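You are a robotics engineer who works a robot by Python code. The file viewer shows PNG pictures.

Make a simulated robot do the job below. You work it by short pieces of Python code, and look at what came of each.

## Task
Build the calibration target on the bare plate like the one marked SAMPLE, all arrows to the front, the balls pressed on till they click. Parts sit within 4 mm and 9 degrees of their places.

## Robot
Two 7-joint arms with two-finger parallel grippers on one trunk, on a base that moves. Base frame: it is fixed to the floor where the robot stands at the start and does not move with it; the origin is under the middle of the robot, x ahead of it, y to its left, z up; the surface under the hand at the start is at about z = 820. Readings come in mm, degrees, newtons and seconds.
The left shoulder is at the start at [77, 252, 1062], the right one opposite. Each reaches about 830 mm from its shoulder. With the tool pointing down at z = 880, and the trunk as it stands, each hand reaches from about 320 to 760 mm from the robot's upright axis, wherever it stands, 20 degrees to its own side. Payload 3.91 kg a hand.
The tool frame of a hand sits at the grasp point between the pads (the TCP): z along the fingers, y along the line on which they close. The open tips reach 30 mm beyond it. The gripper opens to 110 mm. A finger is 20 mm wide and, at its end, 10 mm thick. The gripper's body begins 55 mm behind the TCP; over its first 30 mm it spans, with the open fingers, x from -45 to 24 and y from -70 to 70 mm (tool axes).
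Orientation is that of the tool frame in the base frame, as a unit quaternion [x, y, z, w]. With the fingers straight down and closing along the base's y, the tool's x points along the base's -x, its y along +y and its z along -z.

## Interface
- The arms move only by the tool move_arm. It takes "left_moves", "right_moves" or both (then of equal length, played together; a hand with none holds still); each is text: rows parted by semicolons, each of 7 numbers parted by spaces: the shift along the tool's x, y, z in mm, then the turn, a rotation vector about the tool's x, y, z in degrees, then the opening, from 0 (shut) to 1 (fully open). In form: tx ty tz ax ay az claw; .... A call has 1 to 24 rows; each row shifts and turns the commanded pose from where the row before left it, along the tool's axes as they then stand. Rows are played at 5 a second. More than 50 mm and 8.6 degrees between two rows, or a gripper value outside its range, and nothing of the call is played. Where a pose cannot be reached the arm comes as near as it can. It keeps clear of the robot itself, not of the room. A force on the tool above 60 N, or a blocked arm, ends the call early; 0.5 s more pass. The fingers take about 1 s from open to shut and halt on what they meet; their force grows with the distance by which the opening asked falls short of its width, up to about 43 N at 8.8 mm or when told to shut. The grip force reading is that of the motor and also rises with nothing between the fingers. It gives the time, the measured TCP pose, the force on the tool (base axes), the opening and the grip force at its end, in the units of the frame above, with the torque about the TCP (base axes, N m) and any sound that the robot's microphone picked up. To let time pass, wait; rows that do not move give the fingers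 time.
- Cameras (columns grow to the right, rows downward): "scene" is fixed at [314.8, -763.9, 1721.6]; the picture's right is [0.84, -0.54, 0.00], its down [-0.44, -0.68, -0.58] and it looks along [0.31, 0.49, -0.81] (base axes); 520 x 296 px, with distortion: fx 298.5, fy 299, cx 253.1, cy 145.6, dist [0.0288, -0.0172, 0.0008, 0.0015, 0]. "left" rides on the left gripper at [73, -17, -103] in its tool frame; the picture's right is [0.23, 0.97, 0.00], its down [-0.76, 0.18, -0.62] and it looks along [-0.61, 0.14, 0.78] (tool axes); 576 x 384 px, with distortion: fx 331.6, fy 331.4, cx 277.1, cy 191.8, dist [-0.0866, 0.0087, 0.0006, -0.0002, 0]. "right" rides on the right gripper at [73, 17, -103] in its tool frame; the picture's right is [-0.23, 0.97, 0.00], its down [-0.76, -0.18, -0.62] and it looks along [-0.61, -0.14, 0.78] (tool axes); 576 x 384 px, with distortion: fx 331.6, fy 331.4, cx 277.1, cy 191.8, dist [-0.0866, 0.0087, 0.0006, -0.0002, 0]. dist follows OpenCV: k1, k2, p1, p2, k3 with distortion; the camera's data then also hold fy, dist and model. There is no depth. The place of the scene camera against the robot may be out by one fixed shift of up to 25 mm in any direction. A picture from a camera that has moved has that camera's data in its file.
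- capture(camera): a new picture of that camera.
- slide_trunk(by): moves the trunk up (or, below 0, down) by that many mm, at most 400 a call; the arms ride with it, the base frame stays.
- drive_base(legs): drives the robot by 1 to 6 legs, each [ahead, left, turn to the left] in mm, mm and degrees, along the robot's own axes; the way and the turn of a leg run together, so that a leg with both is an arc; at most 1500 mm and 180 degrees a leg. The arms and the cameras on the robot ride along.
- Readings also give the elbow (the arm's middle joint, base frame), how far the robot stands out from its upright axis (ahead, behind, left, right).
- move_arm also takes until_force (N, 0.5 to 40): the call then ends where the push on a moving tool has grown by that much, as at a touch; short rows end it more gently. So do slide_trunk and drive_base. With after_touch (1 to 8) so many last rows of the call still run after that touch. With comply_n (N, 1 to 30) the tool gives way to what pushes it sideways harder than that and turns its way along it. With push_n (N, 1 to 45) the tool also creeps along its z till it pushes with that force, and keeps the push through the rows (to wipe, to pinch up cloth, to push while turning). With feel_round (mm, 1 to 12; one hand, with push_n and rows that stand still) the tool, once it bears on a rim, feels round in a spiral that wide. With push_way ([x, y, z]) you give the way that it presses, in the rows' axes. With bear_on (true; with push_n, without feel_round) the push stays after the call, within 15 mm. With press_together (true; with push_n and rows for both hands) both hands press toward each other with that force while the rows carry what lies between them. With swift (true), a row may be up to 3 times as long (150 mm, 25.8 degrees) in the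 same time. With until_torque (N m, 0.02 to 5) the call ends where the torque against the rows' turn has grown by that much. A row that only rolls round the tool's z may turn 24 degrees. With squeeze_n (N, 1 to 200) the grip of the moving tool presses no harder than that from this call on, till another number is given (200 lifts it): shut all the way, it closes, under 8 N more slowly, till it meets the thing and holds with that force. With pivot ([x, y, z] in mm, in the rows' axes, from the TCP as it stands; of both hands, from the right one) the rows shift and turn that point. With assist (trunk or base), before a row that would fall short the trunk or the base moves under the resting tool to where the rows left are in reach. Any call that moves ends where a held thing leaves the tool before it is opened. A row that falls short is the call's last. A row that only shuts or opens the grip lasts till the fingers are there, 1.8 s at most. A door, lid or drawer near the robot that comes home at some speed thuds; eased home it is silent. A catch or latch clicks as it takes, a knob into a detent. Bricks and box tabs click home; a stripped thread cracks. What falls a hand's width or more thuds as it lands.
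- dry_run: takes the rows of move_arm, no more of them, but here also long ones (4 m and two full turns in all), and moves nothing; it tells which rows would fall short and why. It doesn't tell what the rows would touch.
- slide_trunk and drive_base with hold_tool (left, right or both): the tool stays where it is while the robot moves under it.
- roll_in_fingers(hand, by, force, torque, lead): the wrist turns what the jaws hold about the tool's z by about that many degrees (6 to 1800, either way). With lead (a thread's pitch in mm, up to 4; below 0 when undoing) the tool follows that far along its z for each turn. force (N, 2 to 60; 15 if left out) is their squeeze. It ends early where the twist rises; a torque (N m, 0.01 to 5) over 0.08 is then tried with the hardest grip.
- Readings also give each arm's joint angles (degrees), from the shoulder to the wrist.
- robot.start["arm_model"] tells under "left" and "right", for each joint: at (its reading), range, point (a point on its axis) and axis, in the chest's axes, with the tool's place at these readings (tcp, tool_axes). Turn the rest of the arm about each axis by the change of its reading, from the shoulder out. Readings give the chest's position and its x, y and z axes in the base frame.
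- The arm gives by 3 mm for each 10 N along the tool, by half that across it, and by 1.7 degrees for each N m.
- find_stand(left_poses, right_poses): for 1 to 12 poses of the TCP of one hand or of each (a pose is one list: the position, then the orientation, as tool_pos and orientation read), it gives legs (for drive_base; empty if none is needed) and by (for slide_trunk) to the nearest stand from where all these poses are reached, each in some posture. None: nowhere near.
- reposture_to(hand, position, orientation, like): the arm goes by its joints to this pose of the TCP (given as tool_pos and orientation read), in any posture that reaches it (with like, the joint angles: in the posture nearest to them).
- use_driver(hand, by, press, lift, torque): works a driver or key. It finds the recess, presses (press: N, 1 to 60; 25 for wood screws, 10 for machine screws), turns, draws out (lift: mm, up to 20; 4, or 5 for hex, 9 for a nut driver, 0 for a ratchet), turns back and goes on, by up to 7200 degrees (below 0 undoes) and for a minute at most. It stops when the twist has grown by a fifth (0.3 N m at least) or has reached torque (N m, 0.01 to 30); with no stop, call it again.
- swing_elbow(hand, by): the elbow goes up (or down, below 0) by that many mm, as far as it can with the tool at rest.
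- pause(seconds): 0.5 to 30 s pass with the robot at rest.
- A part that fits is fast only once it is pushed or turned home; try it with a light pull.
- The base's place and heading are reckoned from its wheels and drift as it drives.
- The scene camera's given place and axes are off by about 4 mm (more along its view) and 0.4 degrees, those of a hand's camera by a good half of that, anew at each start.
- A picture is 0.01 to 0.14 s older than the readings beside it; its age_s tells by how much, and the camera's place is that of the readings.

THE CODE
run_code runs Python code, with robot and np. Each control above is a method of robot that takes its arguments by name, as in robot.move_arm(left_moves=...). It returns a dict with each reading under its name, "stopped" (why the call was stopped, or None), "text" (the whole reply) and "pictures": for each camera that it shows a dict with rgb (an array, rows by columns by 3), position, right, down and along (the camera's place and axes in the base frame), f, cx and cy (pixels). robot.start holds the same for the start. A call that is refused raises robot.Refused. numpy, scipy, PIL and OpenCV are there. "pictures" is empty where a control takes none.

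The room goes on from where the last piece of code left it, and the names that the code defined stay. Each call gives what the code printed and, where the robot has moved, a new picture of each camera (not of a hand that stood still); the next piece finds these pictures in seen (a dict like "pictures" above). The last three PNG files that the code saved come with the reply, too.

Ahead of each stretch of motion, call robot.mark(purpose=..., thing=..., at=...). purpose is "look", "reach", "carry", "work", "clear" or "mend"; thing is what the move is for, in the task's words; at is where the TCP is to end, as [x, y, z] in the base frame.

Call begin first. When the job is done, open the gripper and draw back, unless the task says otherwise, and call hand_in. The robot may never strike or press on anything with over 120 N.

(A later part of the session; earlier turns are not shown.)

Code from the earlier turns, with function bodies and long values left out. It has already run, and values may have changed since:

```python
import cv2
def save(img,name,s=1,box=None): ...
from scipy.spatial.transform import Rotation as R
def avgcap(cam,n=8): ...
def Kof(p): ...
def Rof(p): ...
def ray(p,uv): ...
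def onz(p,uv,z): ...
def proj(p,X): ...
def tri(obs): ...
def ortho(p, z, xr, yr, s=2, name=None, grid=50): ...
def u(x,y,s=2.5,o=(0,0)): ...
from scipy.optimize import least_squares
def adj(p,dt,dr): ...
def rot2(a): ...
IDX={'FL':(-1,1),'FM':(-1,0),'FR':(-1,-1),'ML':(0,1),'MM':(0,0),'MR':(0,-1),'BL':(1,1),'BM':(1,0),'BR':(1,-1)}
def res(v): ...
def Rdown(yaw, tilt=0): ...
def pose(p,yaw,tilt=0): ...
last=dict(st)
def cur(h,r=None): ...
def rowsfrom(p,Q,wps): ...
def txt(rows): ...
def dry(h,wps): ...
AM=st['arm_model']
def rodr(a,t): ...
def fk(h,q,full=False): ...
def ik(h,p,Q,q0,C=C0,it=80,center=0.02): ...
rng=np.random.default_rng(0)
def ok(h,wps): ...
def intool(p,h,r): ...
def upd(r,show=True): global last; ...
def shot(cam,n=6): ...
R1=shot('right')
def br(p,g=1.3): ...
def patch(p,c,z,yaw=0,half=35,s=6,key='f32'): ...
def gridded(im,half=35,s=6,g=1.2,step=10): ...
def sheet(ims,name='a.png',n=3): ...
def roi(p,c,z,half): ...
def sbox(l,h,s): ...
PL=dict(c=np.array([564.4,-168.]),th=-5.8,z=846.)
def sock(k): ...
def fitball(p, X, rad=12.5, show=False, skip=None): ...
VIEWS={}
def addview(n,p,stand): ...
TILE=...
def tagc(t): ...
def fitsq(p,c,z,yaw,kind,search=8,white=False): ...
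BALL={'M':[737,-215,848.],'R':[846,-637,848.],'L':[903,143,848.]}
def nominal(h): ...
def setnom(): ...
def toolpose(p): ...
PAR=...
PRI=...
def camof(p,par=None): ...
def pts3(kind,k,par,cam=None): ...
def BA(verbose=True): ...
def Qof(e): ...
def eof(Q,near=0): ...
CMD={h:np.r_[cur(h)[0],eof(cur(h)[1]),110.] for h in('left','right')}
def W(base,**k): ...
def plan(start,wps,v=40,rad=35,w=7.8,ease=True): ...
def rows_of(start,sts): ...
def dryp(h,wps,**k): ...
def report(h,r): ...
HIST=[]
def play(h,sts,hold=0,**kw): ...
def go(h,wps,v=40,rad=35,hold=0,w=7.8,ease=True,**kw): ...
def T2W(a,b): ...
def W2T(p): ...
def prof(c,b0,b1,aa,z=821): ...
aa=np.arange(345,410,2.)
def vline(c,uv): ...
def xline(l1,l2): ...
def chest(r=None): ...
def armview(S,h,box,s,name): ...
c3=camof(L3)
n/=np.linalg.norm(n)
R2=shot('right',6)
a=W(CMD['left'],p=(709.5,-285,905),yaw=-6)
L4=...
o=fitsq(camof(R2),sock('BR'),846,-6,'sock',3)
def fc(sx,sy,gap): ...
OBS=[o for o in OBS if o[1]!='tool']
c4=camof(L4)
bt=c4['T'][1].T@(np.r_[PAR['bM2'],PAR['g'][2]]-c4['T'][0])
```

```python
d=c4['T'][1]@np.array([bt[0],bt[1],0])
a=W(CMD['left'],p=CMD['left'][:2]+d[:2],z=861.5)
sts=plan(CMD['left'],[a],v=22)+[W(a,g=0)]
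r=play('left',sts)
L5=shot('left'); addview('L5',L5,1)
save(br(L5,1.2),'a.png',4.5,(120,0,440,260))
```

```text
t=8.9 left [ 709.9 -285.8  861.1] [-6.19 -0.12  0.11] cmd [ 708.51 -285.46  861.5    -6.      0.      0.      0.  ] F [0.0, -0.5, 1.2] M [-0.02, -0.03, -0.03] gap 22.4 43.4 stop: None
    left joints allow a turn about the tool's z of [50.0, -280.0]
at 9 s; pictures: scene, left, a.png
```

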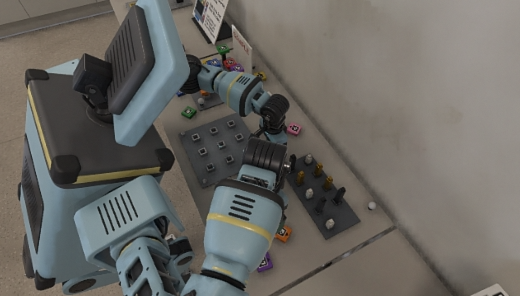

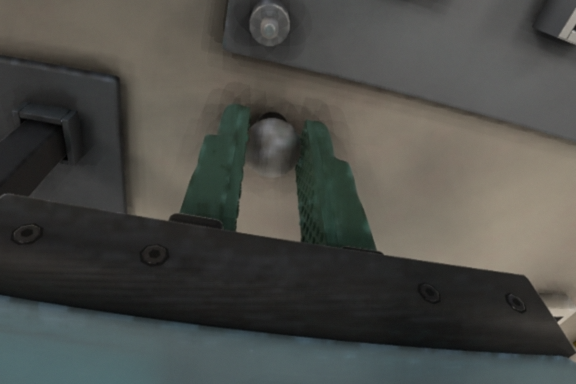

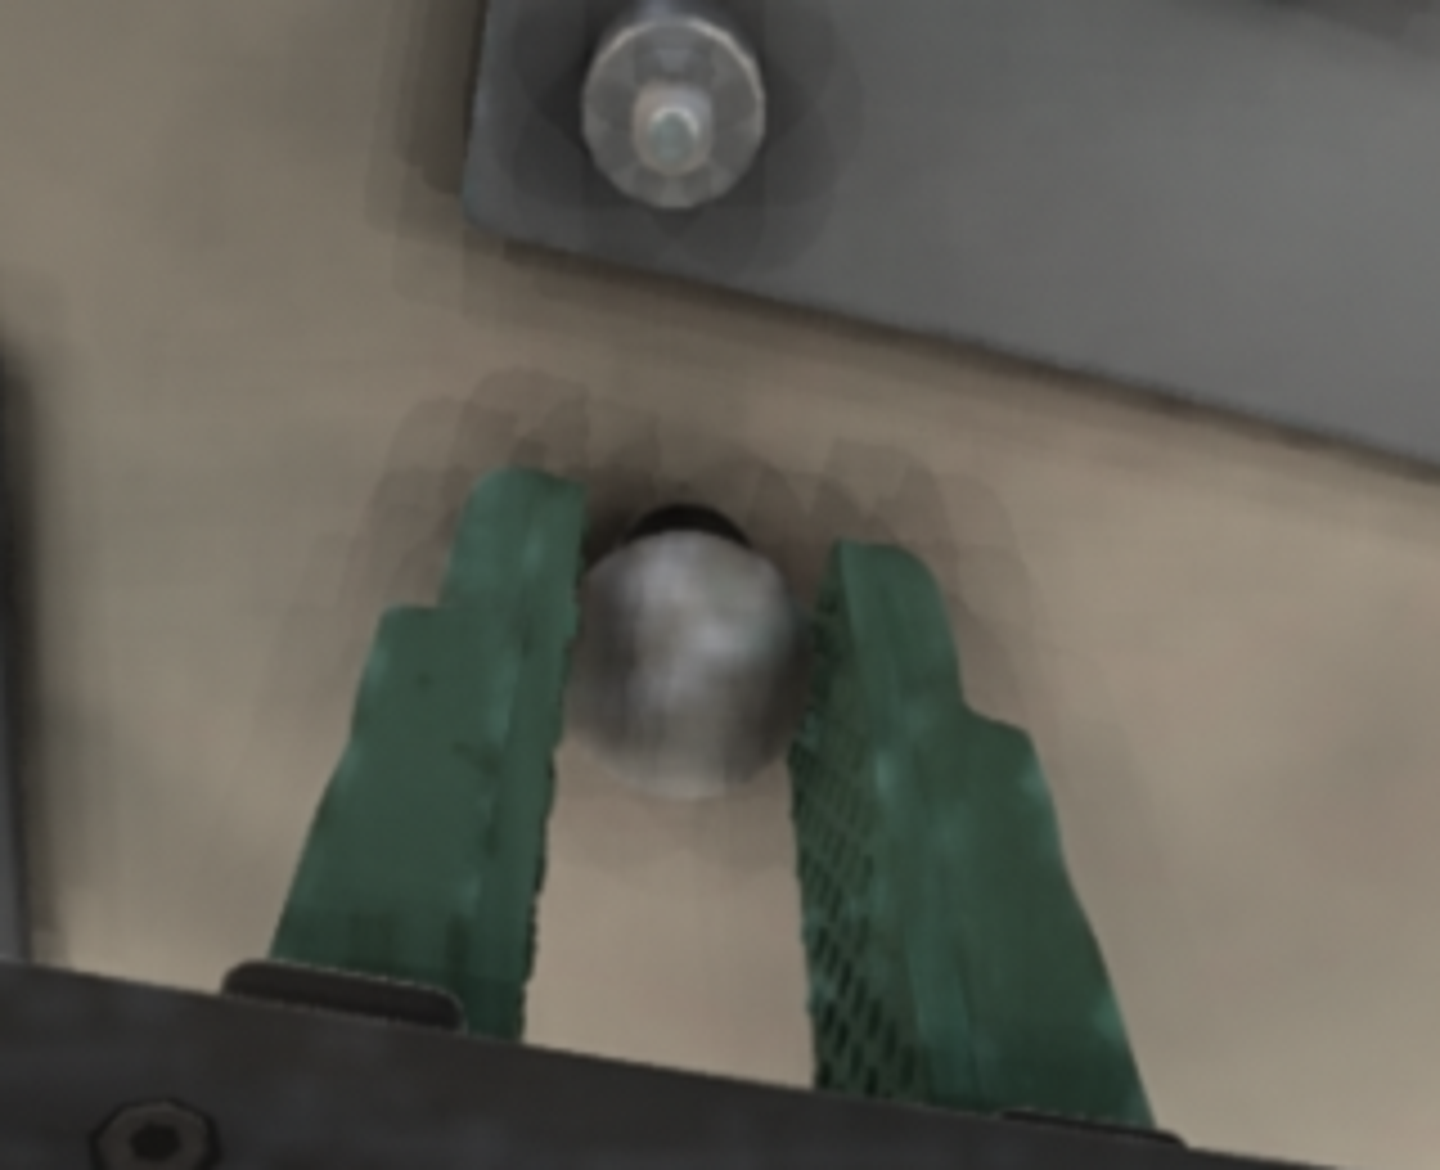

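```python
def fitdisc(p,X,rad=7.,w0=3,angs=(0,360),sign=1):
    X=np.array(X,float); c=X[:2].copy(); rr=rad; img=p['f32'].mean(2)
    for w in(w0,2,1.2):
        pts=[];ws=[]
        for a in np.radians(np.arange(*angs,6)):
            t=np.arange(rr-w-.3,rr+w+.3,.05); q=c+np.outer(t,[np.cos(a),np.sin(a)])
            uv=proj(p,np.c_[q,np.full(len(q),X[2])]).astype(np.float32)
            v=cv2.remap(img,uv[:,0][None],uv[:,1][None],cv2.INTER_CUBIC)[0]; g=sign*(v[:-12]-v[12:]); g=np.convolve(g,np.ones(5)/5,'same'); i=g.argmax()
            pts.append(q[i+6]); ws.append(np.clip(g[i],0,10)/10)
        pts=np.array(pts); ws=np.array(ws)
        f=least_squares(lambda v:np.r_[ws*(np.linalg.norm(pts-v[:2],axis=1)-v[2]),(v[2]-rad)*.5],np.r_[c,rr],loss='cauchy',f_scale=.2); c=f.x[:2]; rr=f.x[2]
    return dict(c=c,r=rr,uv=proj(p,np.r_[c,X[2]]),q=np.median(np.abs(f.fun)))
def pin(k): return pts3('pin',k,PAR)
def totool(c,X): return c['T'][1].T@(np.array(X)-c['T'][0])
c5=camof(L5); o=fitdisc(c5,pin('BR')); print(o,pin('BR')); OBS.append(('L5','pin','BR',o['uv'],.3))
o=fitball(c5,np.r_[PAR['bM2'],PAR['g'][2]]); print(o,proj(c5,np.r_[PAR['bM2'],PAR['g'][2]])); ballM_uv=o['uv']
OBS.append(('L5','ball','M2',o['uv'],1.0))
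for sx,sy,uv,s in[(1,-1,u(586,483,4.5,(120,0)),.5),(1,1,u(838,541,4.5,(120,0)),.5)]: OBS.append(('L5','tool',fc(sx,sy,22.4),np.array(uv),s))
BA()
c5=camof(L5); bM_tool=totool(c5,onz(c5,ballM_uv,PAR['g'][2])); print('ball in tool',bM_tool)
robot.mark(purpose='carry',thing='ball',at=[*pin('FL')[:2],879])
a=W(CMD['left'],z=925); b=W(a,p=(*pin('FL')[:2],925)); 
r=go('left',[a,b,W(b,z=912)],rad=[30,12])
L6=shot('left'); addview('L6',L6,1)
save(br(L6,1.2),'a.png',4.5,(120,0,440,260))
```

```text
{'c': array([ 660.62, -291.43]), 'r': np.float64(7.174173573916078), 'uv': array([269.17,  24.8 ]), 'q': np.float64(0.051249822411337576)} [ 662.26 -291.27  836.82]
{'uv': array([271.86, 147.48]), 'r': np.float64(12.685077782761617), 'q': np.float64(0.18483813255940973)} [269.22 149.52]
mleft [-0.37  2.36  0.91 -0.3   0.27  0.03] +- [1.23 0.28 1.26 0.09 0.1  0.1 ]
mright [ 0.64 -1.73 -1.54  0.13  0.09 -0.03] +- [1.24 0.36 1.27 0.09 0.12 0.09]
scene [ 3.42 -5.87 -0.72 -0.13  0.17 -0.34] +- [3.75 3.45 3.91 0.23 0.2  0.13]
st0 [ 1.56 -2.75  0.  ] +- [0.71 0.72 0.09]
plate [ 563.52 -169.83   -6.12  843.7    72.12] +- [1.26 0.46 0.11 1.46 0.13]
g [834.77  23.72 839.31] +- [1.48 0.1  1.6 ]
bM [ 741.32 -212.7 ] +- [1.38 0.47]
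bR [ 848.43 -636.25] +- [2.3  1.46]
f [ 9.7   1.01 28.09  3.88] +- [0.32 0.17 1.33 1.26]
pin [110.46 836.15] +- [0.31 1.71]
bM2 [ 709.73 -285.85] +- [1.36 0.36]
{'L0': 1.1, 'R0': 1.5, 'L1': 0.6, 'R1': 0.7, 'S0': 0.4, 'L2': 0.0, 'L4': 0.4, 'L3': 0.3, 'R2': 0.6, 'L5': 0.9}
ball in tool [ 0.43  0.32 21.56]
 t=11.8 left [466.2 -49.6 912.8] [-6.19 -0.12  0.11] cmd [465.46 -48.23 912.    -6.     0.     0.     0.  ] F [-0.2, 0.3, -0.3] M [-0.03, 0.01, -0.01] gap 22.2 43.4 stop: None
    left joints allow a turn about the tool's z of [90.0, -260.0]
at 12 s; pictures: scene, left, a.png
```

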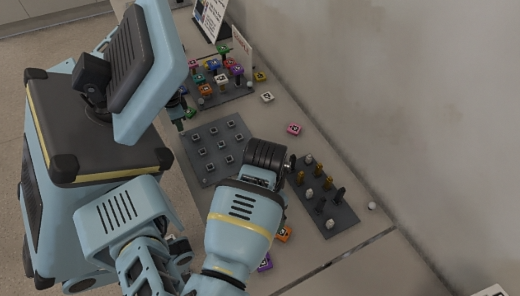

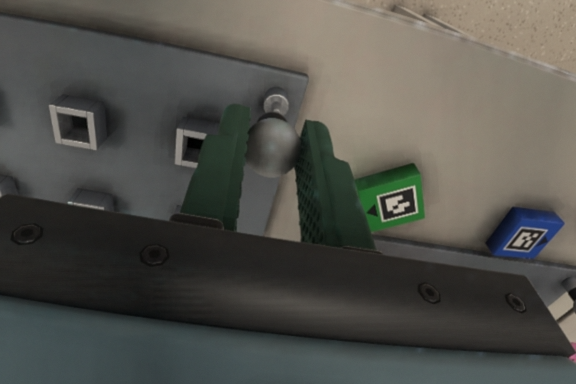

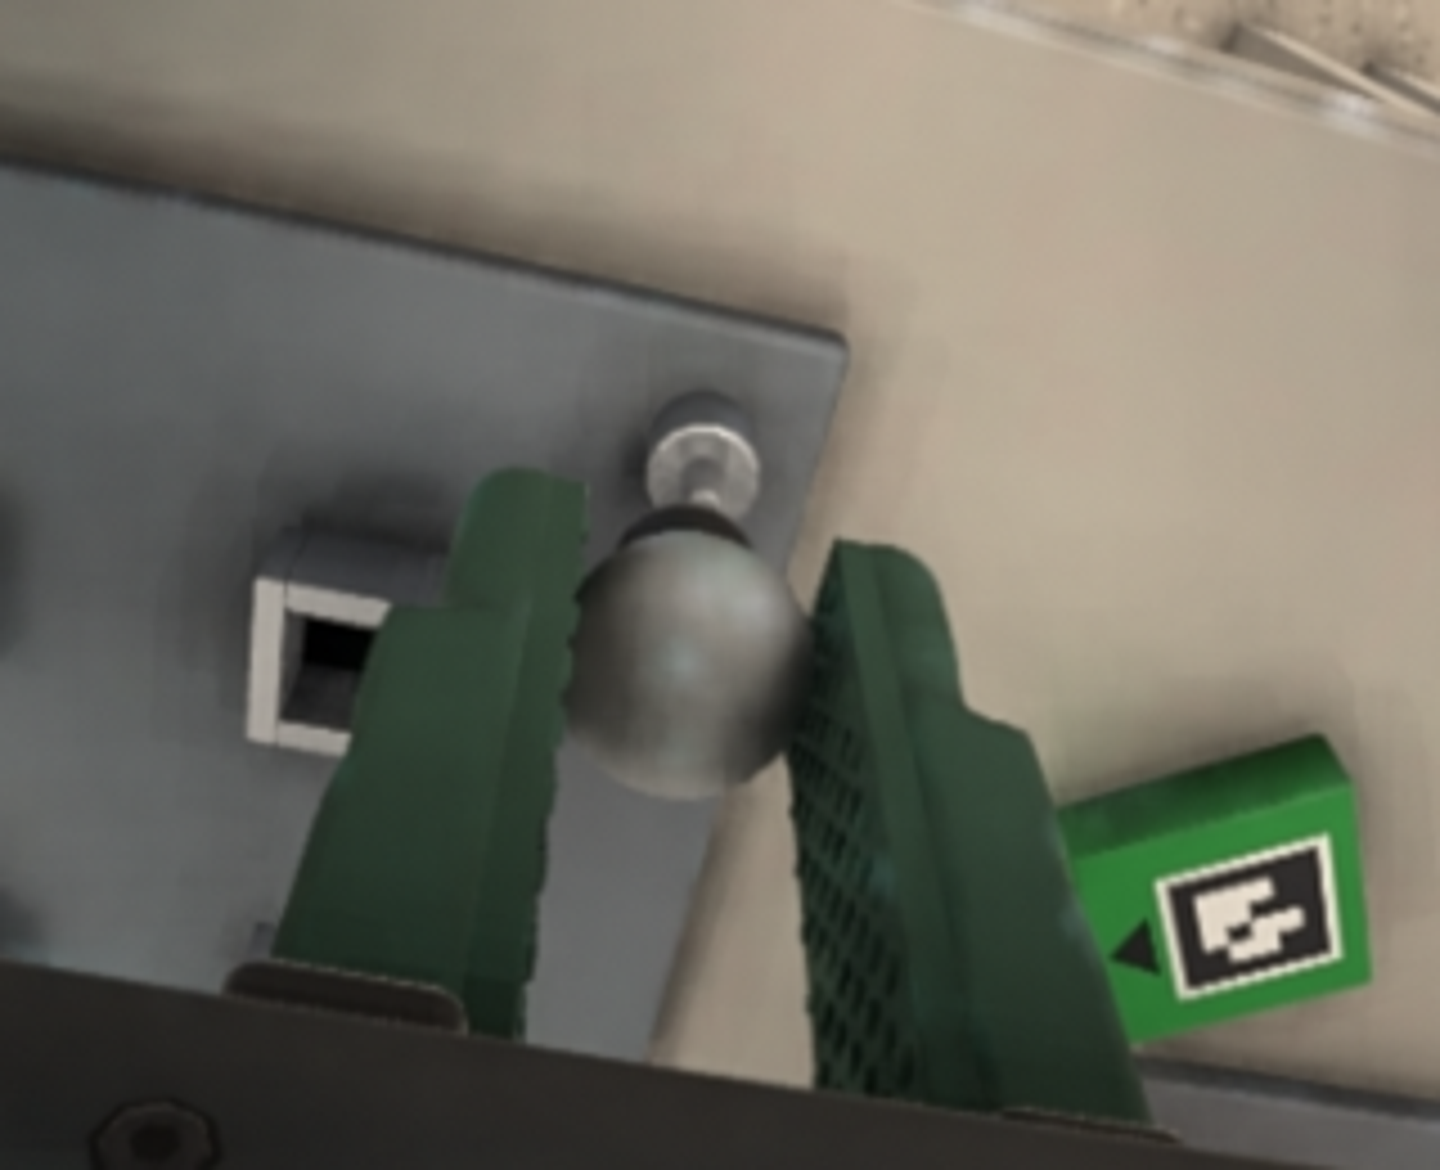

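```python
c6=camof(L6)
o=fitdisc(c6,pin('FL'),angs=(60,300)); print(o,pin('FL')); OBS.append(('L6','pin','FL',o['uv'],.3)); puv=o['uv']
o=fitsq(c6,sock('FM'),PL['z'],-6,'sock',3); print(o['c'],o['q'],o['scale']); OBS.append(('L6','sock','FM',o['uv'],.25))
for k in('green','blue'):
    o=fitsq(c6,tagc(TILE[k]),PAR['g'][0],TILE[k][2],'tag',4); print(k,o['c'],tagc(TILE[k]),o['q'],o['scale']); OBS.append(('L6','tag',k,o['cor'],.4))
BA()
c6=camof(L6); c5=camof(L5); bM_tool=totool(c5,onz(c5,ballM_uv,PAR['g'][2]))
pt=totool(c6,onz(c6,puv,PAR['pin'][1])); print('pin in tool',pt,'ball',bM_tool,c6['T'][0],eof(R.from_matrix(c6['T'][1])))
```

```text
{'c': array([470.23, -47.16]), 'r': np.float64(7.12997245169816), 'uv': array([275.75, 105.75]), 'q': np.float64(0.06572288020851946)} [465.46 -48.23 836.15]
[ 492.78 -163.68] 0.919558987723385 1.002260535488065
green [534.49  49.03] [533.34  49.09] 0.9645045097248424 0.9930505452285899
blue [559.4  172.52] [558.28 172.12] 0.9773876076561422 0.9908580947626433
mleft [-0.38  2.34  1.2  -0.32  0.28  0.02] +- [1.21 0.26 1.26 0.08 0.1  0.08]
mright [ 0.76 -1.92 -1.27  0.05  0.07 -0.08] +- [1.22 0.36 1.26 0.09 0.12 0.09]
scene [ 3.5  -4.3  -1.15 -0.15  0.21 -0.39] +- [3.74 3.4  3.86 0.23 0.2  0.12]
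st0 [ 1.62 -3.02 -0.06] +- [0.61 0.62 0.08]
plate [ 563.01 -169.82   -6.19  844.57   71.94] +- [1.22 0.33 0.08 1.35 0.1 ]
g [835.21  23.67 840.12] +- [1.38 0.09 1.51]
bM [ 740.58 -212.59] +- [1.36 0.42]
bR [ 847.05 -635.58] +- [2.27 1.4 ]
f [ 9.7   1.02 28.51  3.87] +- [0.32 0.17 1.33 1.25]
pin [110.56 842.34] +- [0.2  1.59]
bM2 [ 709.54 -285.88] +- [1.31 0.36]
{'L0': 0.8, 'R0': 1.2, 'L1': 0.8, 'R1': 0.6, 'S0': 0.4, 'L2': 0.1, 'L4': 0.5, 'L3': 0.5, 'R2': 2.6, 'L5': 0.8, 'L6': 2.2}
pin in tool [-0.57  2.41 68.96] ball [ 1.06  0.18 20.89] [466.18 -49.89 911.29] [-6.12 -0.11  0.14]
at 12 s; pictures: none, as the robot has not moved
```

```python
_old=pts3
def pts3(kind,k,par,cam=None):
    if kind=='pin':
        pl=par['plate']; i={'FL':0,'FR':1,'BR':2}[k]
        return np.r_[pl[:2]+rot2(pl[2])@(np.array(IDX[k])*par['pin'][2+2*i:4+2*i]),par['pin'][1]]
    return _old(kind,k,par,cam)
PAR['pin']=np.r_[110,840,np.full(6,110.)]; PRI['pin']=(PAR['pin'].copy(),[1,8,5,5,5,5,5,5])
BA()
def resid(n):
    c=camof(VIEWS[n])
    for v,kind,k,uv,s in OBS:
        if v==n: print(n,kind,k if isinstance(k,str) else '',(proj(c,pts3(kind,k,PAR,c))-uv).reshape(-1,2).mean(0))
for n in('L0','L1','R0','R2','L4','L5','L6'): resid(n)
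c6=camof(L6); c5=camof(L5); bM_tool=totool(c5,onz(c5,ballM_uv,PAR['g'][2]))
pt=totool(c6,onz(c6,puv,PAR['pin'][1])); print('pin in tool',pt,'ball',bM_tool,c6['T'][0])
```

```text
mleft [-0.36  2.22  0.96 -0.34  0.23 -0.05] +- [1.21 0.27 1.27 0.08 0.1  0.09]
mright [ 0.79 -1.89 -1.17  0.09 -0.06 -0.08] +- [1.22 0.36 1.27 0.09 0.12 0.09]
scene [ 4.47 -5.85 -1.4  -0.12  0.13 -0.26] +- [3.74 3.4  3.86 0.23 0.2  0.12]
st0 [ 1.85 -3.13  0.03] +- [0.61 0.62 0.08]
plate [ 564.15 -169.77   -5.99  844.23   72.05] +- [1.25 0.37 0.09 1.37 0.1 ]
g [835.4   23.7  839.81] +- [1.4  0.09 1.53]
bM [ 741.69 -212.29] +- [1.38 0.47]
bR [ 849.48 -635.34] +- [2.32 1.42]
f [ 9.71  1.02 28.31  3.71] +- [0.32 0.17 1.33 1.25]
pin [110.   839.05 107.59 112.28 107.67 112.01 108.83 111.27] +- [1.   1.75 0.54 0.29 0.87 0.7  0.51 0.46]
bM2 [ 709.33 -285.95] +- [1.32 0.37]
{'L0': 0.3, 'R0': 0.3, 'L1': 0.4, 'R1': 1.0, 'S0': 0.3, 'L2': 0.1, 'L4': 0.6, 'L3': 0.6, 'R2': 0.4, 'L5': 0.7, 'L6': 0.2}
L0 sock FL [-0.04 -0.03]
L0 sock FM [-0.06 -0.05]
L0 sock FR [-0.02 -0.02]
L0 sock ML [ 0.02 -0.01]
L0 sock MR [0.04 0.04]
L0 sock BL [ 0.02 -0.03]
L0 tag green [0.02 0.06]
L0 tag red [-0.  0.]
L0 pin FL [0.04 0.42]
L0 tool  [ 0.62 -0.17]
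L0 tool  [ 0.23 -0.79]
L0 tool  [0.22 1.95]
L0 tool  [-1.19 -0.4 ]
L1 sock ML [-0.06  0.06]
L1 sock BL [-0.01  0.07]
L1 sock BM [ 0.03 -0.02]
L1 sock BR [ 0.   -0.15]
L1 tag green [ 0.02 -0.02]
L1 tag pink [ 0. -0.]
L1 tag blue [-0.01 -0.01]
L1 tag white [-0.    0.02]
L1 ball M [-0.02  0.11]
L1 pin BR [0.59 0.2 ]
R0 sock FL [ 0.   -0.06]
R0 sock MR [-0.    0.13]
R0 tag orange [ 0.02 -0.05]
R0 pin FR [ 0.02 -0.03]
R0 tool  [-0.19  0.13]
R0 tool  [ 0.1  -0.37]
R0 tool  [-0.58  0.03]
R0 tool  [-0.18  0.54]
R2 pin BR [0.16 0.51]
R2 sock BR [-0.03 -0.02]
L4 ball M2 [0.27 0.19]
L4 pin BR [-0.63 -0.83]
L4 tool  [-0.11  0.29]
L4 tool  [0.01 0.25]
L4 tool  [-0.41 -0.2 ]
L5 pin BR [0.05 0.07]
L5 ball M2 [-1.55 -0.15]
L5 tool  [-0.18  0.42]
L5 tool  [-0.14 -0.44]
L6 pin FL [-0.02 -0.08]
L6 sock FM [0.12 0.05]
L6 tag green [-0.05 -0.04]
L6 tag blue [0.01 0.03]
pin in tool [-2.23  2.8  72.23] ball [ 0.65  0.25 21.15] [466.54 -49.56 911.28]
at 12 s; pictures: none, as the robot has not moved
```

```python
d=c6['T'][1]@np.r_[(pt-bM_tool)[:2],0]
a=W(CMD['left'],p=CMD['left'][:2]+d[:2],z=893)
robot.mark(purpose='work',thing='ball',at=[a[0],a[1],879])
sts=[W(a,z=902),a]+[W(a,z=z) for z in np.arange(890,875,-2.)]
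r=play('left',sts,until_force=6)
```

```text
t=14.5 left [469.7 -45.7 881.1] [-6.07 -0.13  0.22] cmd [469.7  -45.7  881.1   -6.07  -0.13   0.22   0.  ] F [1.5, 1.1, -2.2] M [0.09, -0.05, -0.01] gap 22.2 43.1 stop: stopped in row 9 (left hand): the force on the tool changed by as much as was asked; the commanded pose now lies on the row's line, as far along as the tool got
    left joints allow a turn about the tool's z of [90.0, -250.0]
    heard snap
at 14 s; pictures: scene, left
```

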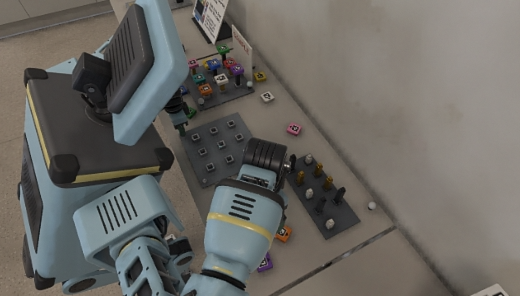

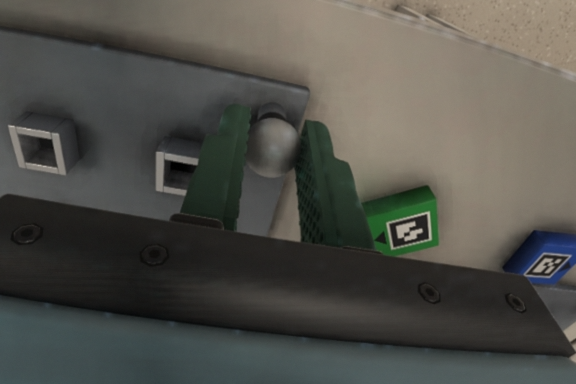

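```python
CMD['left']=W(a,z=881.1)
def play(h,sts,hold=0,**kw):
    import re
    sts=list(sts)+[sts[-1]]*hold
    for i in range(0,len(sts),24):
        part=sts[i:i+24]; s0=CMD[h].copy()
        r=upd(robot.move_arm(**{h+'_moves':txt(rows_of(s0,part))},**kw))
        CMD[h]=part[-1].copy(); t,Q=cur(h,r)
        if kw.get('push_n') or kw.get('comply_n'):
            CMD[h][:3]=t; CMD[h][3:6]=eof(Q,CMD[h][3])
        elif r['stopped']:
            m=re.search(r'row (\d+)',r['stopped'])
            if m and 'line' in r['stopped']:
                k=int(m.group(1)); al=[s0]+part; best=None
                for j in range(max(1,k-3),k+1):
                    A,B=al[j-1],al[j]; dd=B[:3]-A[:3]; f=np.clip((t-A[:3])@dd/max(dd@dd,1e-9),0,1); c=A+(B-A)*f; e=np.linalg.norm(c[:3]-t)
                    if best is None or e<=best[0]: best=(e,c)
                CMD[h]=best[1]
            else: CMD[h][:3]=t; CMD[h][3:6]=eof(Q,CMD[h][3])
        HIST.append((h,CMD[h].copy(),r[h+'_tool_pos'],r[h+'_orientation'],r[h+'_joint angles'],None,r['stopped']))
        report(h,r)
        if r['stopped']: break
    return r
op=W(CMD['left'],g=44)
park=W(op,p=(535,170,1000),yaw=20,g=62)
sts=[op]+plan(op,[W(op,z=965),park],rad=45)
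print(len(sts),robot.dry_run(left_moves=txt(rows_of(CMD['left'],sts)))['text'])
robot.mark(purpose='clear',thing='ball',at=list(park[:3]))
r=play('left',sts)
L7=shot('left'); addview('L7',L7,1); S4=shot('scene')
save(br(S4,1.4),'a.png',10,(150,60,290,200)); save(br(L7,1.1)[::-1,::-1],'b.png',2.5)
```

```text
11 every row is in reach
 t=17.3 left [ 535.   169.3 1001.8] [20.04 -0.27 -0.19] cmd [ 535.  170. 1000.   20.    0.    0.   62.] F [0.8, 0.9, 0.2] M [-0.03, 0.01, 0.0] gap 61.3 0.1 stop: None
    left joints allow a turn about the tool's z of [60.0, -280.0]
at 17 s; pictures: scene, left, a.png, b.png
```

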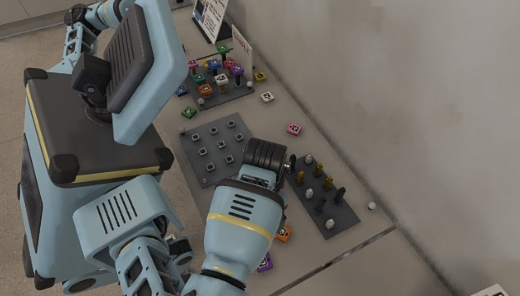

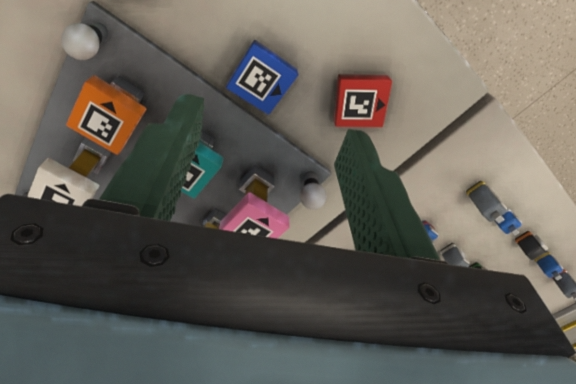

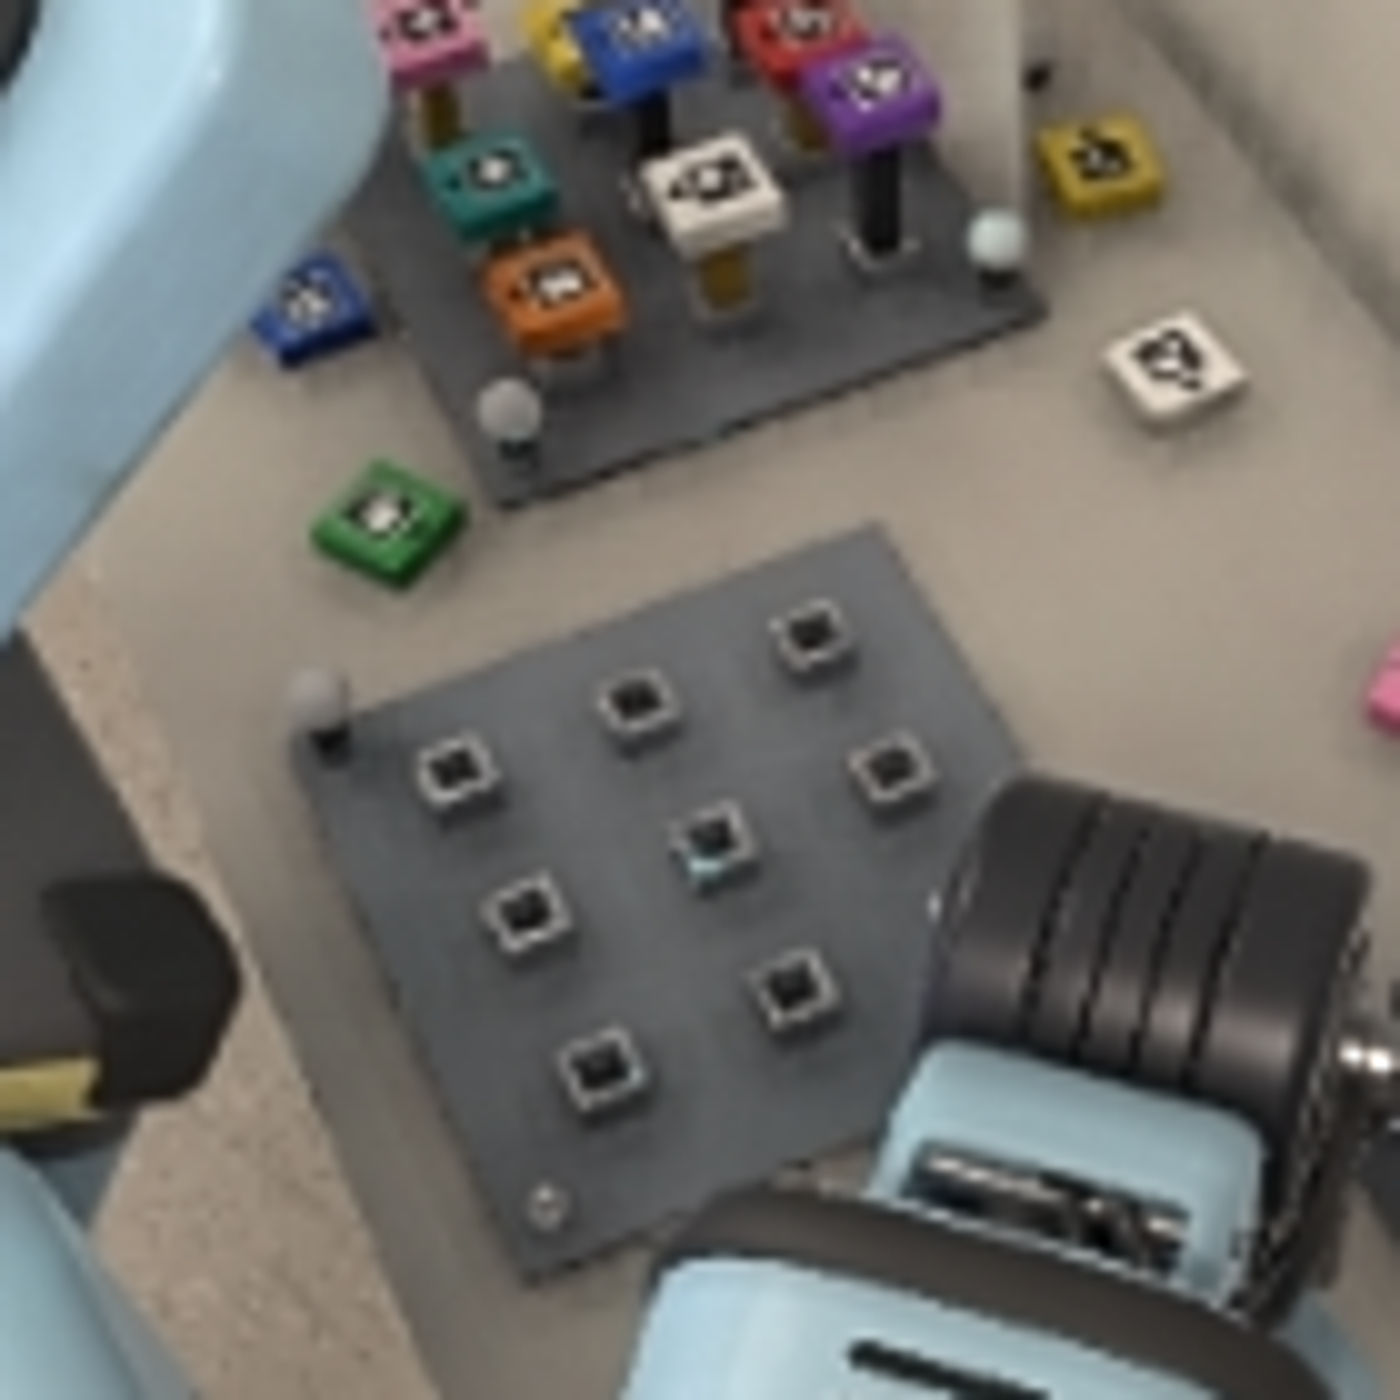

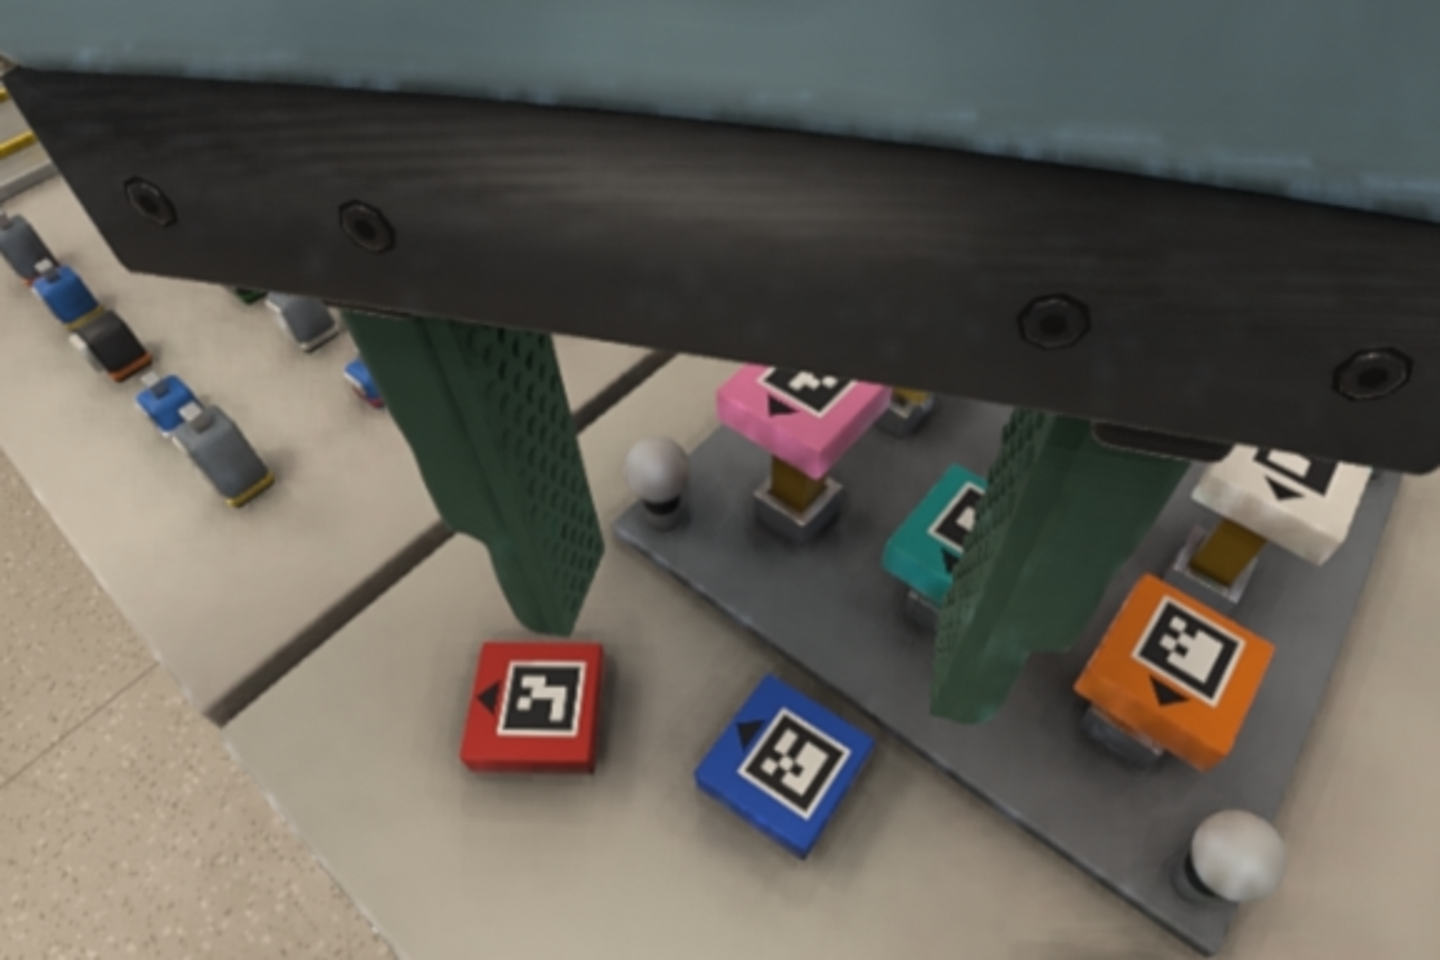

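```python
for k in('red','blue'):
    o=fitsq(camof(L7),tagc(TILE[k]),PAR['g'][0],TILE[k][2],'tag',4); print(k,o['c'],tagc(TILE[k]),o['q'],o['scale']); OBS.append(('L7','tag',k,o['cor'],.4))
C1=chest()
tgt=np.array([790,-622,1030.]); e=(0,12,0)
q0=np.array(last['right_joint angles'])
sol=[]
for i in range(30):
    rg=np.array(AM['right']['range']); q,er,el=ik('right',tgt,Qof(e),rng.uniform(rg[:,0],rg[:,1]),C1,it=150)
    if er<1 and not any(np.abs(q-s).max()<15 for s in sol): sol.append(q); print(q.round(0),el.round(0))
def sim(h,q0,q1,n=11):
    for t in np.linspace(0,1,n):
        p,T,pts,_=fk(h,q0+(q1-q0)*t,True); print(round(t,1),(C1[0]+C1[1]@p).round(0),'z',(C1[1]@T)[:,2].round(2),'elbow',(C1[0]+C1[1]@pts[3]).round(0))
for s in sol:
    if s[1]<90 and s[5]<0 and s[0]>60: print(s); sim('right',q0,s)
print('poster right',[onz(camof(R1),uv,821).round(0) for uv in((50,197),(75,230),(0,200))])
```

```text
red [529.91 254.49] [529.5  256.13] 0.9751231173807866 0.9908761954965197
blue [558.75 170.15] [558.3  171.89] 0.9892082238227721 0.9925876966898225
[141. -10.  94.  64.  83.  90. 127.] [ 549. -393. 1169.]
[-26. 132.  60.  64. 108. -83.  11.] [ 446. -654. 1180.]
[134.  51. -81.  64.  86. -97.  13.] [ 461. -662. 1117.]
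[ 137.   51.  -87.   64.  -91.   95. -167.] [ 458. -662. 1126.]
[136. -10.  85.  64. -89. -95. -54.] [ 555. -393. 1146.]
[133.69  50.51 -81.48  63.91  86.16 -97.25  13.04]
0.0 [ 498. -534. 1079.] z [ 0. -0. -1.] elbow [ 246. -710. 1236.]
0.1 [ 517. -581. 1082.] z [ 0.09  0.1  -0.99] elbow [ 229. -730. 1198.]
0.2 [ 535. -623. 1073.] z [ 0.17  0.19 -0.97] elbow [ 224. -745. 1156.]
0.3 [ 556. -655. 1055.] z [ 0.22  0.26 -0.94] elbow [ 233. -753. 1117.]
0.4 [ 583. -674. 1030.] z [ 0.24  0.32 -0.92] elbow [ 254. -756. 1083.]
0.5 [ 616. -680. 1006.] z [ 0.25  0.35 -0.9 ] elbow [ 284. -753. 1058.]
0.6 [ 653. -674.  987.] z [ 0.23  0.36 -0.9 ] elbow [ 322. -745. 1044.]
0.7 [ 691. -660.  977.] z [ 0.21  0.34 -0.92] elbow [ 362. -731. 1044.]
0.8 [ 728. -644.  980.] z [ 0.19  0.27 -0.94] elbow [ 401. -712. 1057.]
0.9 [ 762. -630.  996.] z [ 0.19  0.15 -0.97] elbow [ 435. -689. 1082.]
1.0 [ 790. -622. 1030.] z [ 0.21 -0.   -0.98] elbow [ 461. -662. 1117.]
[135.71 -10.39  85.2   63.9  -89.18 -95.29 -53.65]
0.0 [ 498. -534. 1079.] z [ 0. -0. -1.] elbow [ 246. -710. 1236.]
0.1 [ 551. -599. 1163.] z [ 0.51 -0.04 -0.86] elbow [ 232. -740. 1172.]
0.2 [ 557. -688. 1251.] z [ 0.83 -0.16 -0.53] elbow [ 241. -755. 1106.]
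0.3 [ 523. -798. 1300.] z [ 0.91 -0.34 -0.23] elbow [ 273. -755. 1046.]
0.4 [ 483. -905. 1281.] z [ 0.84 -0.54 -0.11] elbow [ 323. -739. 1001.]
0.5 [ 474. -982. 1202.] z [ 0.73 -0.65 -0.21] elbow [ 384. -707.  977.]
0.6 [  515. -1002.  1097.] z [ 0.67 -0.6  -0.43] elbow [ 448. -663.  976.]
0.7 [ 595. -958. 1010.] z [ 0.64 -0.41 -0.66] elbow [ 504. -606.  999.]
0.8 [ 684. -864.  969.] z [ 0.55 -0.15 -0.82] elbow [ 545. -540. 1040.]
0.9 [ 754. -744.  979.] z [ 0.39  0.01 -0.92] elbow [ 562. -468. 1092.]
1.0 [ 790. -622. 1030.] z [ 0.21 -0.   -0.98] elbow [ 555. -393. 1146.]
poster right [array([ 639., -915.,  821.]), array([ 709., -918.,  821.]), array([  626., -1000.,   821.])]
at 17 s; pictures: none, as the robot has not moved
```

```python
robot.mark(purpose='reach',thing='ball',at=[845,-635,861])
tgt=np.array([795,-625,1030.])
r=upd(robot.reposture_to(hand='right',position=list(tgt),orientation=list(Qof((0,12,0)).as_quat()),like=[134,50,-81,64,86,-97,13]))
CMD['right']=np.r_[tgt,0,12,0,110.]; report('right',r); print(r['right_joint angles'],r['chest position'])
R3=shot('right'); addview('R3',R3,1)
save(br(R3,1.4)[::-1,::-1],'a.png',2.6)
```

```text
t=21.4 right [ 795.  -625.  1030.8] [ 0.35 11.82 -0.04] cmd [ 795. -625. 1030.    0.   12.    0.  110.] F [0.1, -0.1, 0.1] M [0.0, 0.0, -0.04] gap 109.9 0.0 stop: None
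[130.6, 49.1, -76.0, 61.4, 82.6, -99.1, 11.3] [215.8, -171.5, 1075.8]
at 21 s; pictures: scene, right, a.png
```

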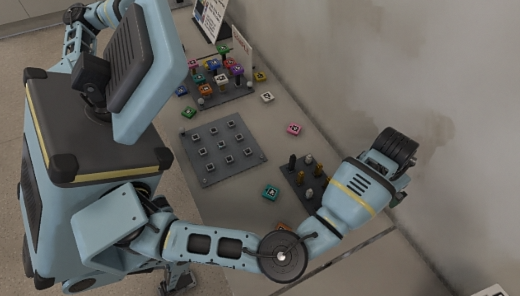

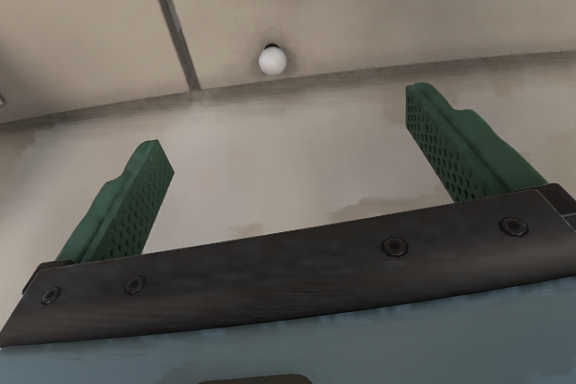

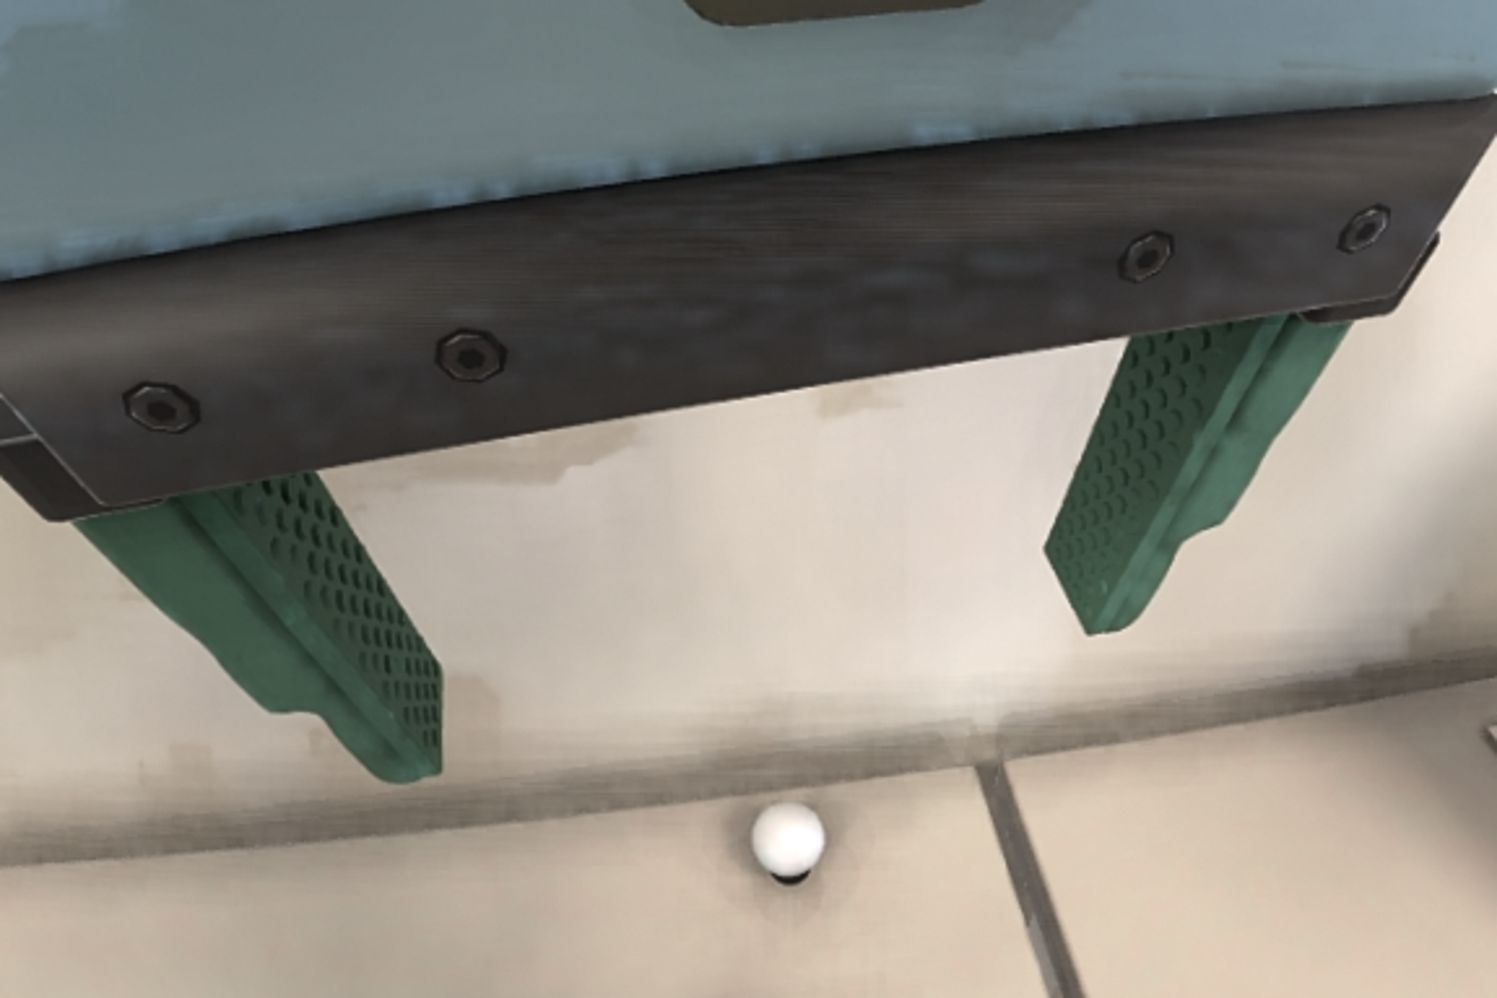

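```python
c=camof(R3); o=fitball(c,np.r_[PAR['bR'],PAR['g'][2]]); print(o); OBS.append(('R3','ball','R',o['uv'],.3))
BA(); c=camof(R3)
print(W2T(c['position']),c['position']); print(aa); print(prof(c,-400,-300,aa,820.4).round(0)); print(prof(c,-680,-540,aa,820.4).round(0)); print(W2T(PAR['bR']))
zt=Qof((0,12,0)).apply([0,0,1.])
B=np.r_[PAR['bR'],PAR['g'][2]]; gp=B-21.5*zt
a=W(CMD['right'],p=gp-42*zt,g=44)
print(gp,dryp('right',[a,W(a,p=gp)]))
r=go('right',[a],hold=1)
R4=shot('right'); addview('R4',R4,1)
o=fitball(camof(R4),B); print(o,proj(camof(R4),B))
save(br(R4,1.4),'a.png',4.5,(120,0,440,260))
```

```text
{'uv': array([272.26,  60.83]), 'r': np.float64(12.269516914322557), 'q': np.float64(0.10419777129674479)}
mleft [-1.25  2.21  0.97 -0.32  0.22 -0.04] +- [1.08 0.26 1.26 0.08 0.09 0.08]
mright [-0.13 -1.92 -1.22  0.08 -0.08 -0.09] +- [1.1  0.36 1.26 0.09 0.12 0.09]
scene [ 5.62 -5.16 -2.09 -0.13  0.11 -0.25] +- [3.66 3.14 2.95 0.19 0.2  0.11]
st0 [ 2.1  -3.37  0.03] +- [0.58 0.59 0.07]
plate [ 565.08 -170.07   -5.99  844.64   71.97] +- [1.13 0.32 0.07 1.35 0.09]
g [835.92  23.68 840.06] +- [1.36 0.08 1.52]
bM [ 742.53 -212.44] +- [1.28 0.44]
bR [ 850.58 -634.62] +- [1.51 0.68]
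f [ 9.7   1.02 28.24  2.77] +- [0.32 0.17 1.32 1.12]
pin [110.   839.42 107.41 112.18 107.55 111.91 108.75 111.09] +- [1.   1.73 0.53 0.28 0.86 0.69 0.51 0.44]
bM2 [ 710.17 -286.02] +- [1.22 0.37]
{'L0': 0.4, 'R0': 0.3, 'L1': 0.4, 'R1': 1.1, 'S0': 0.3, 'L2': 0.0, 'L4': 0.7, 'L3': 0.7, 'R2': 0.4, 'L5': 0.7, 'L6': 0.2, 'L7': 0.1, 'R3': 0.1}
[ 182.33 -423.28] [ 702.17 -610.09 1117.86]
[345. 347. 349. 351. 353. 355. 357. 359. 361. 363. 365. 367. 369. 371. 373. 375. 377. 379. 381. 383. 385. 387. 389. 391. 393. 395. 397. 399. 401. 403. 405.
 407. 409.]
[126. 124. 123. 120. 118. 117. 116. 115. 113.  99.  81.  83.  84.  85.  85.  85.  90.  93.  99. 103. 110. 116. 118. 120. 123. 124. 125. 126. 127. 129. 130.
 132. 134.]
[126. 125. 123. 120. 118. 116. 114. 112. 110. 104.  77.  78.  79.  81.  82.  82.  86.  92. 102. 107. 115. 120. 123. 127. 130. 133. 134. 136. 138. 140. 142.
 144. 146.]
[ 332.49 -432.17]
[ 846.11 -634.62  861.09] (7, 'every row is in reach')
 t=22.9 right [ 836.5 -632.6  900.5] [ 0.36 11.93 -0.15] cmd [ 837.38 -634.62  902.17    0.     12.      0.     44.  ] F [-0.4, -0.3, -0.4] M [-0.01, 0.01, -0.01] gap 43.4 0.0 stop: None
    right joints allow a turn about the tool's z of [160.0, -170.0]
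{'uv': array([278.66, 106.42]), 'r': np.float64(12.414648930346782), 'q': np.float64(0.09295083486776967)} [276.88 108.59]
at 23 s; pictures: scene, right, a.png
```

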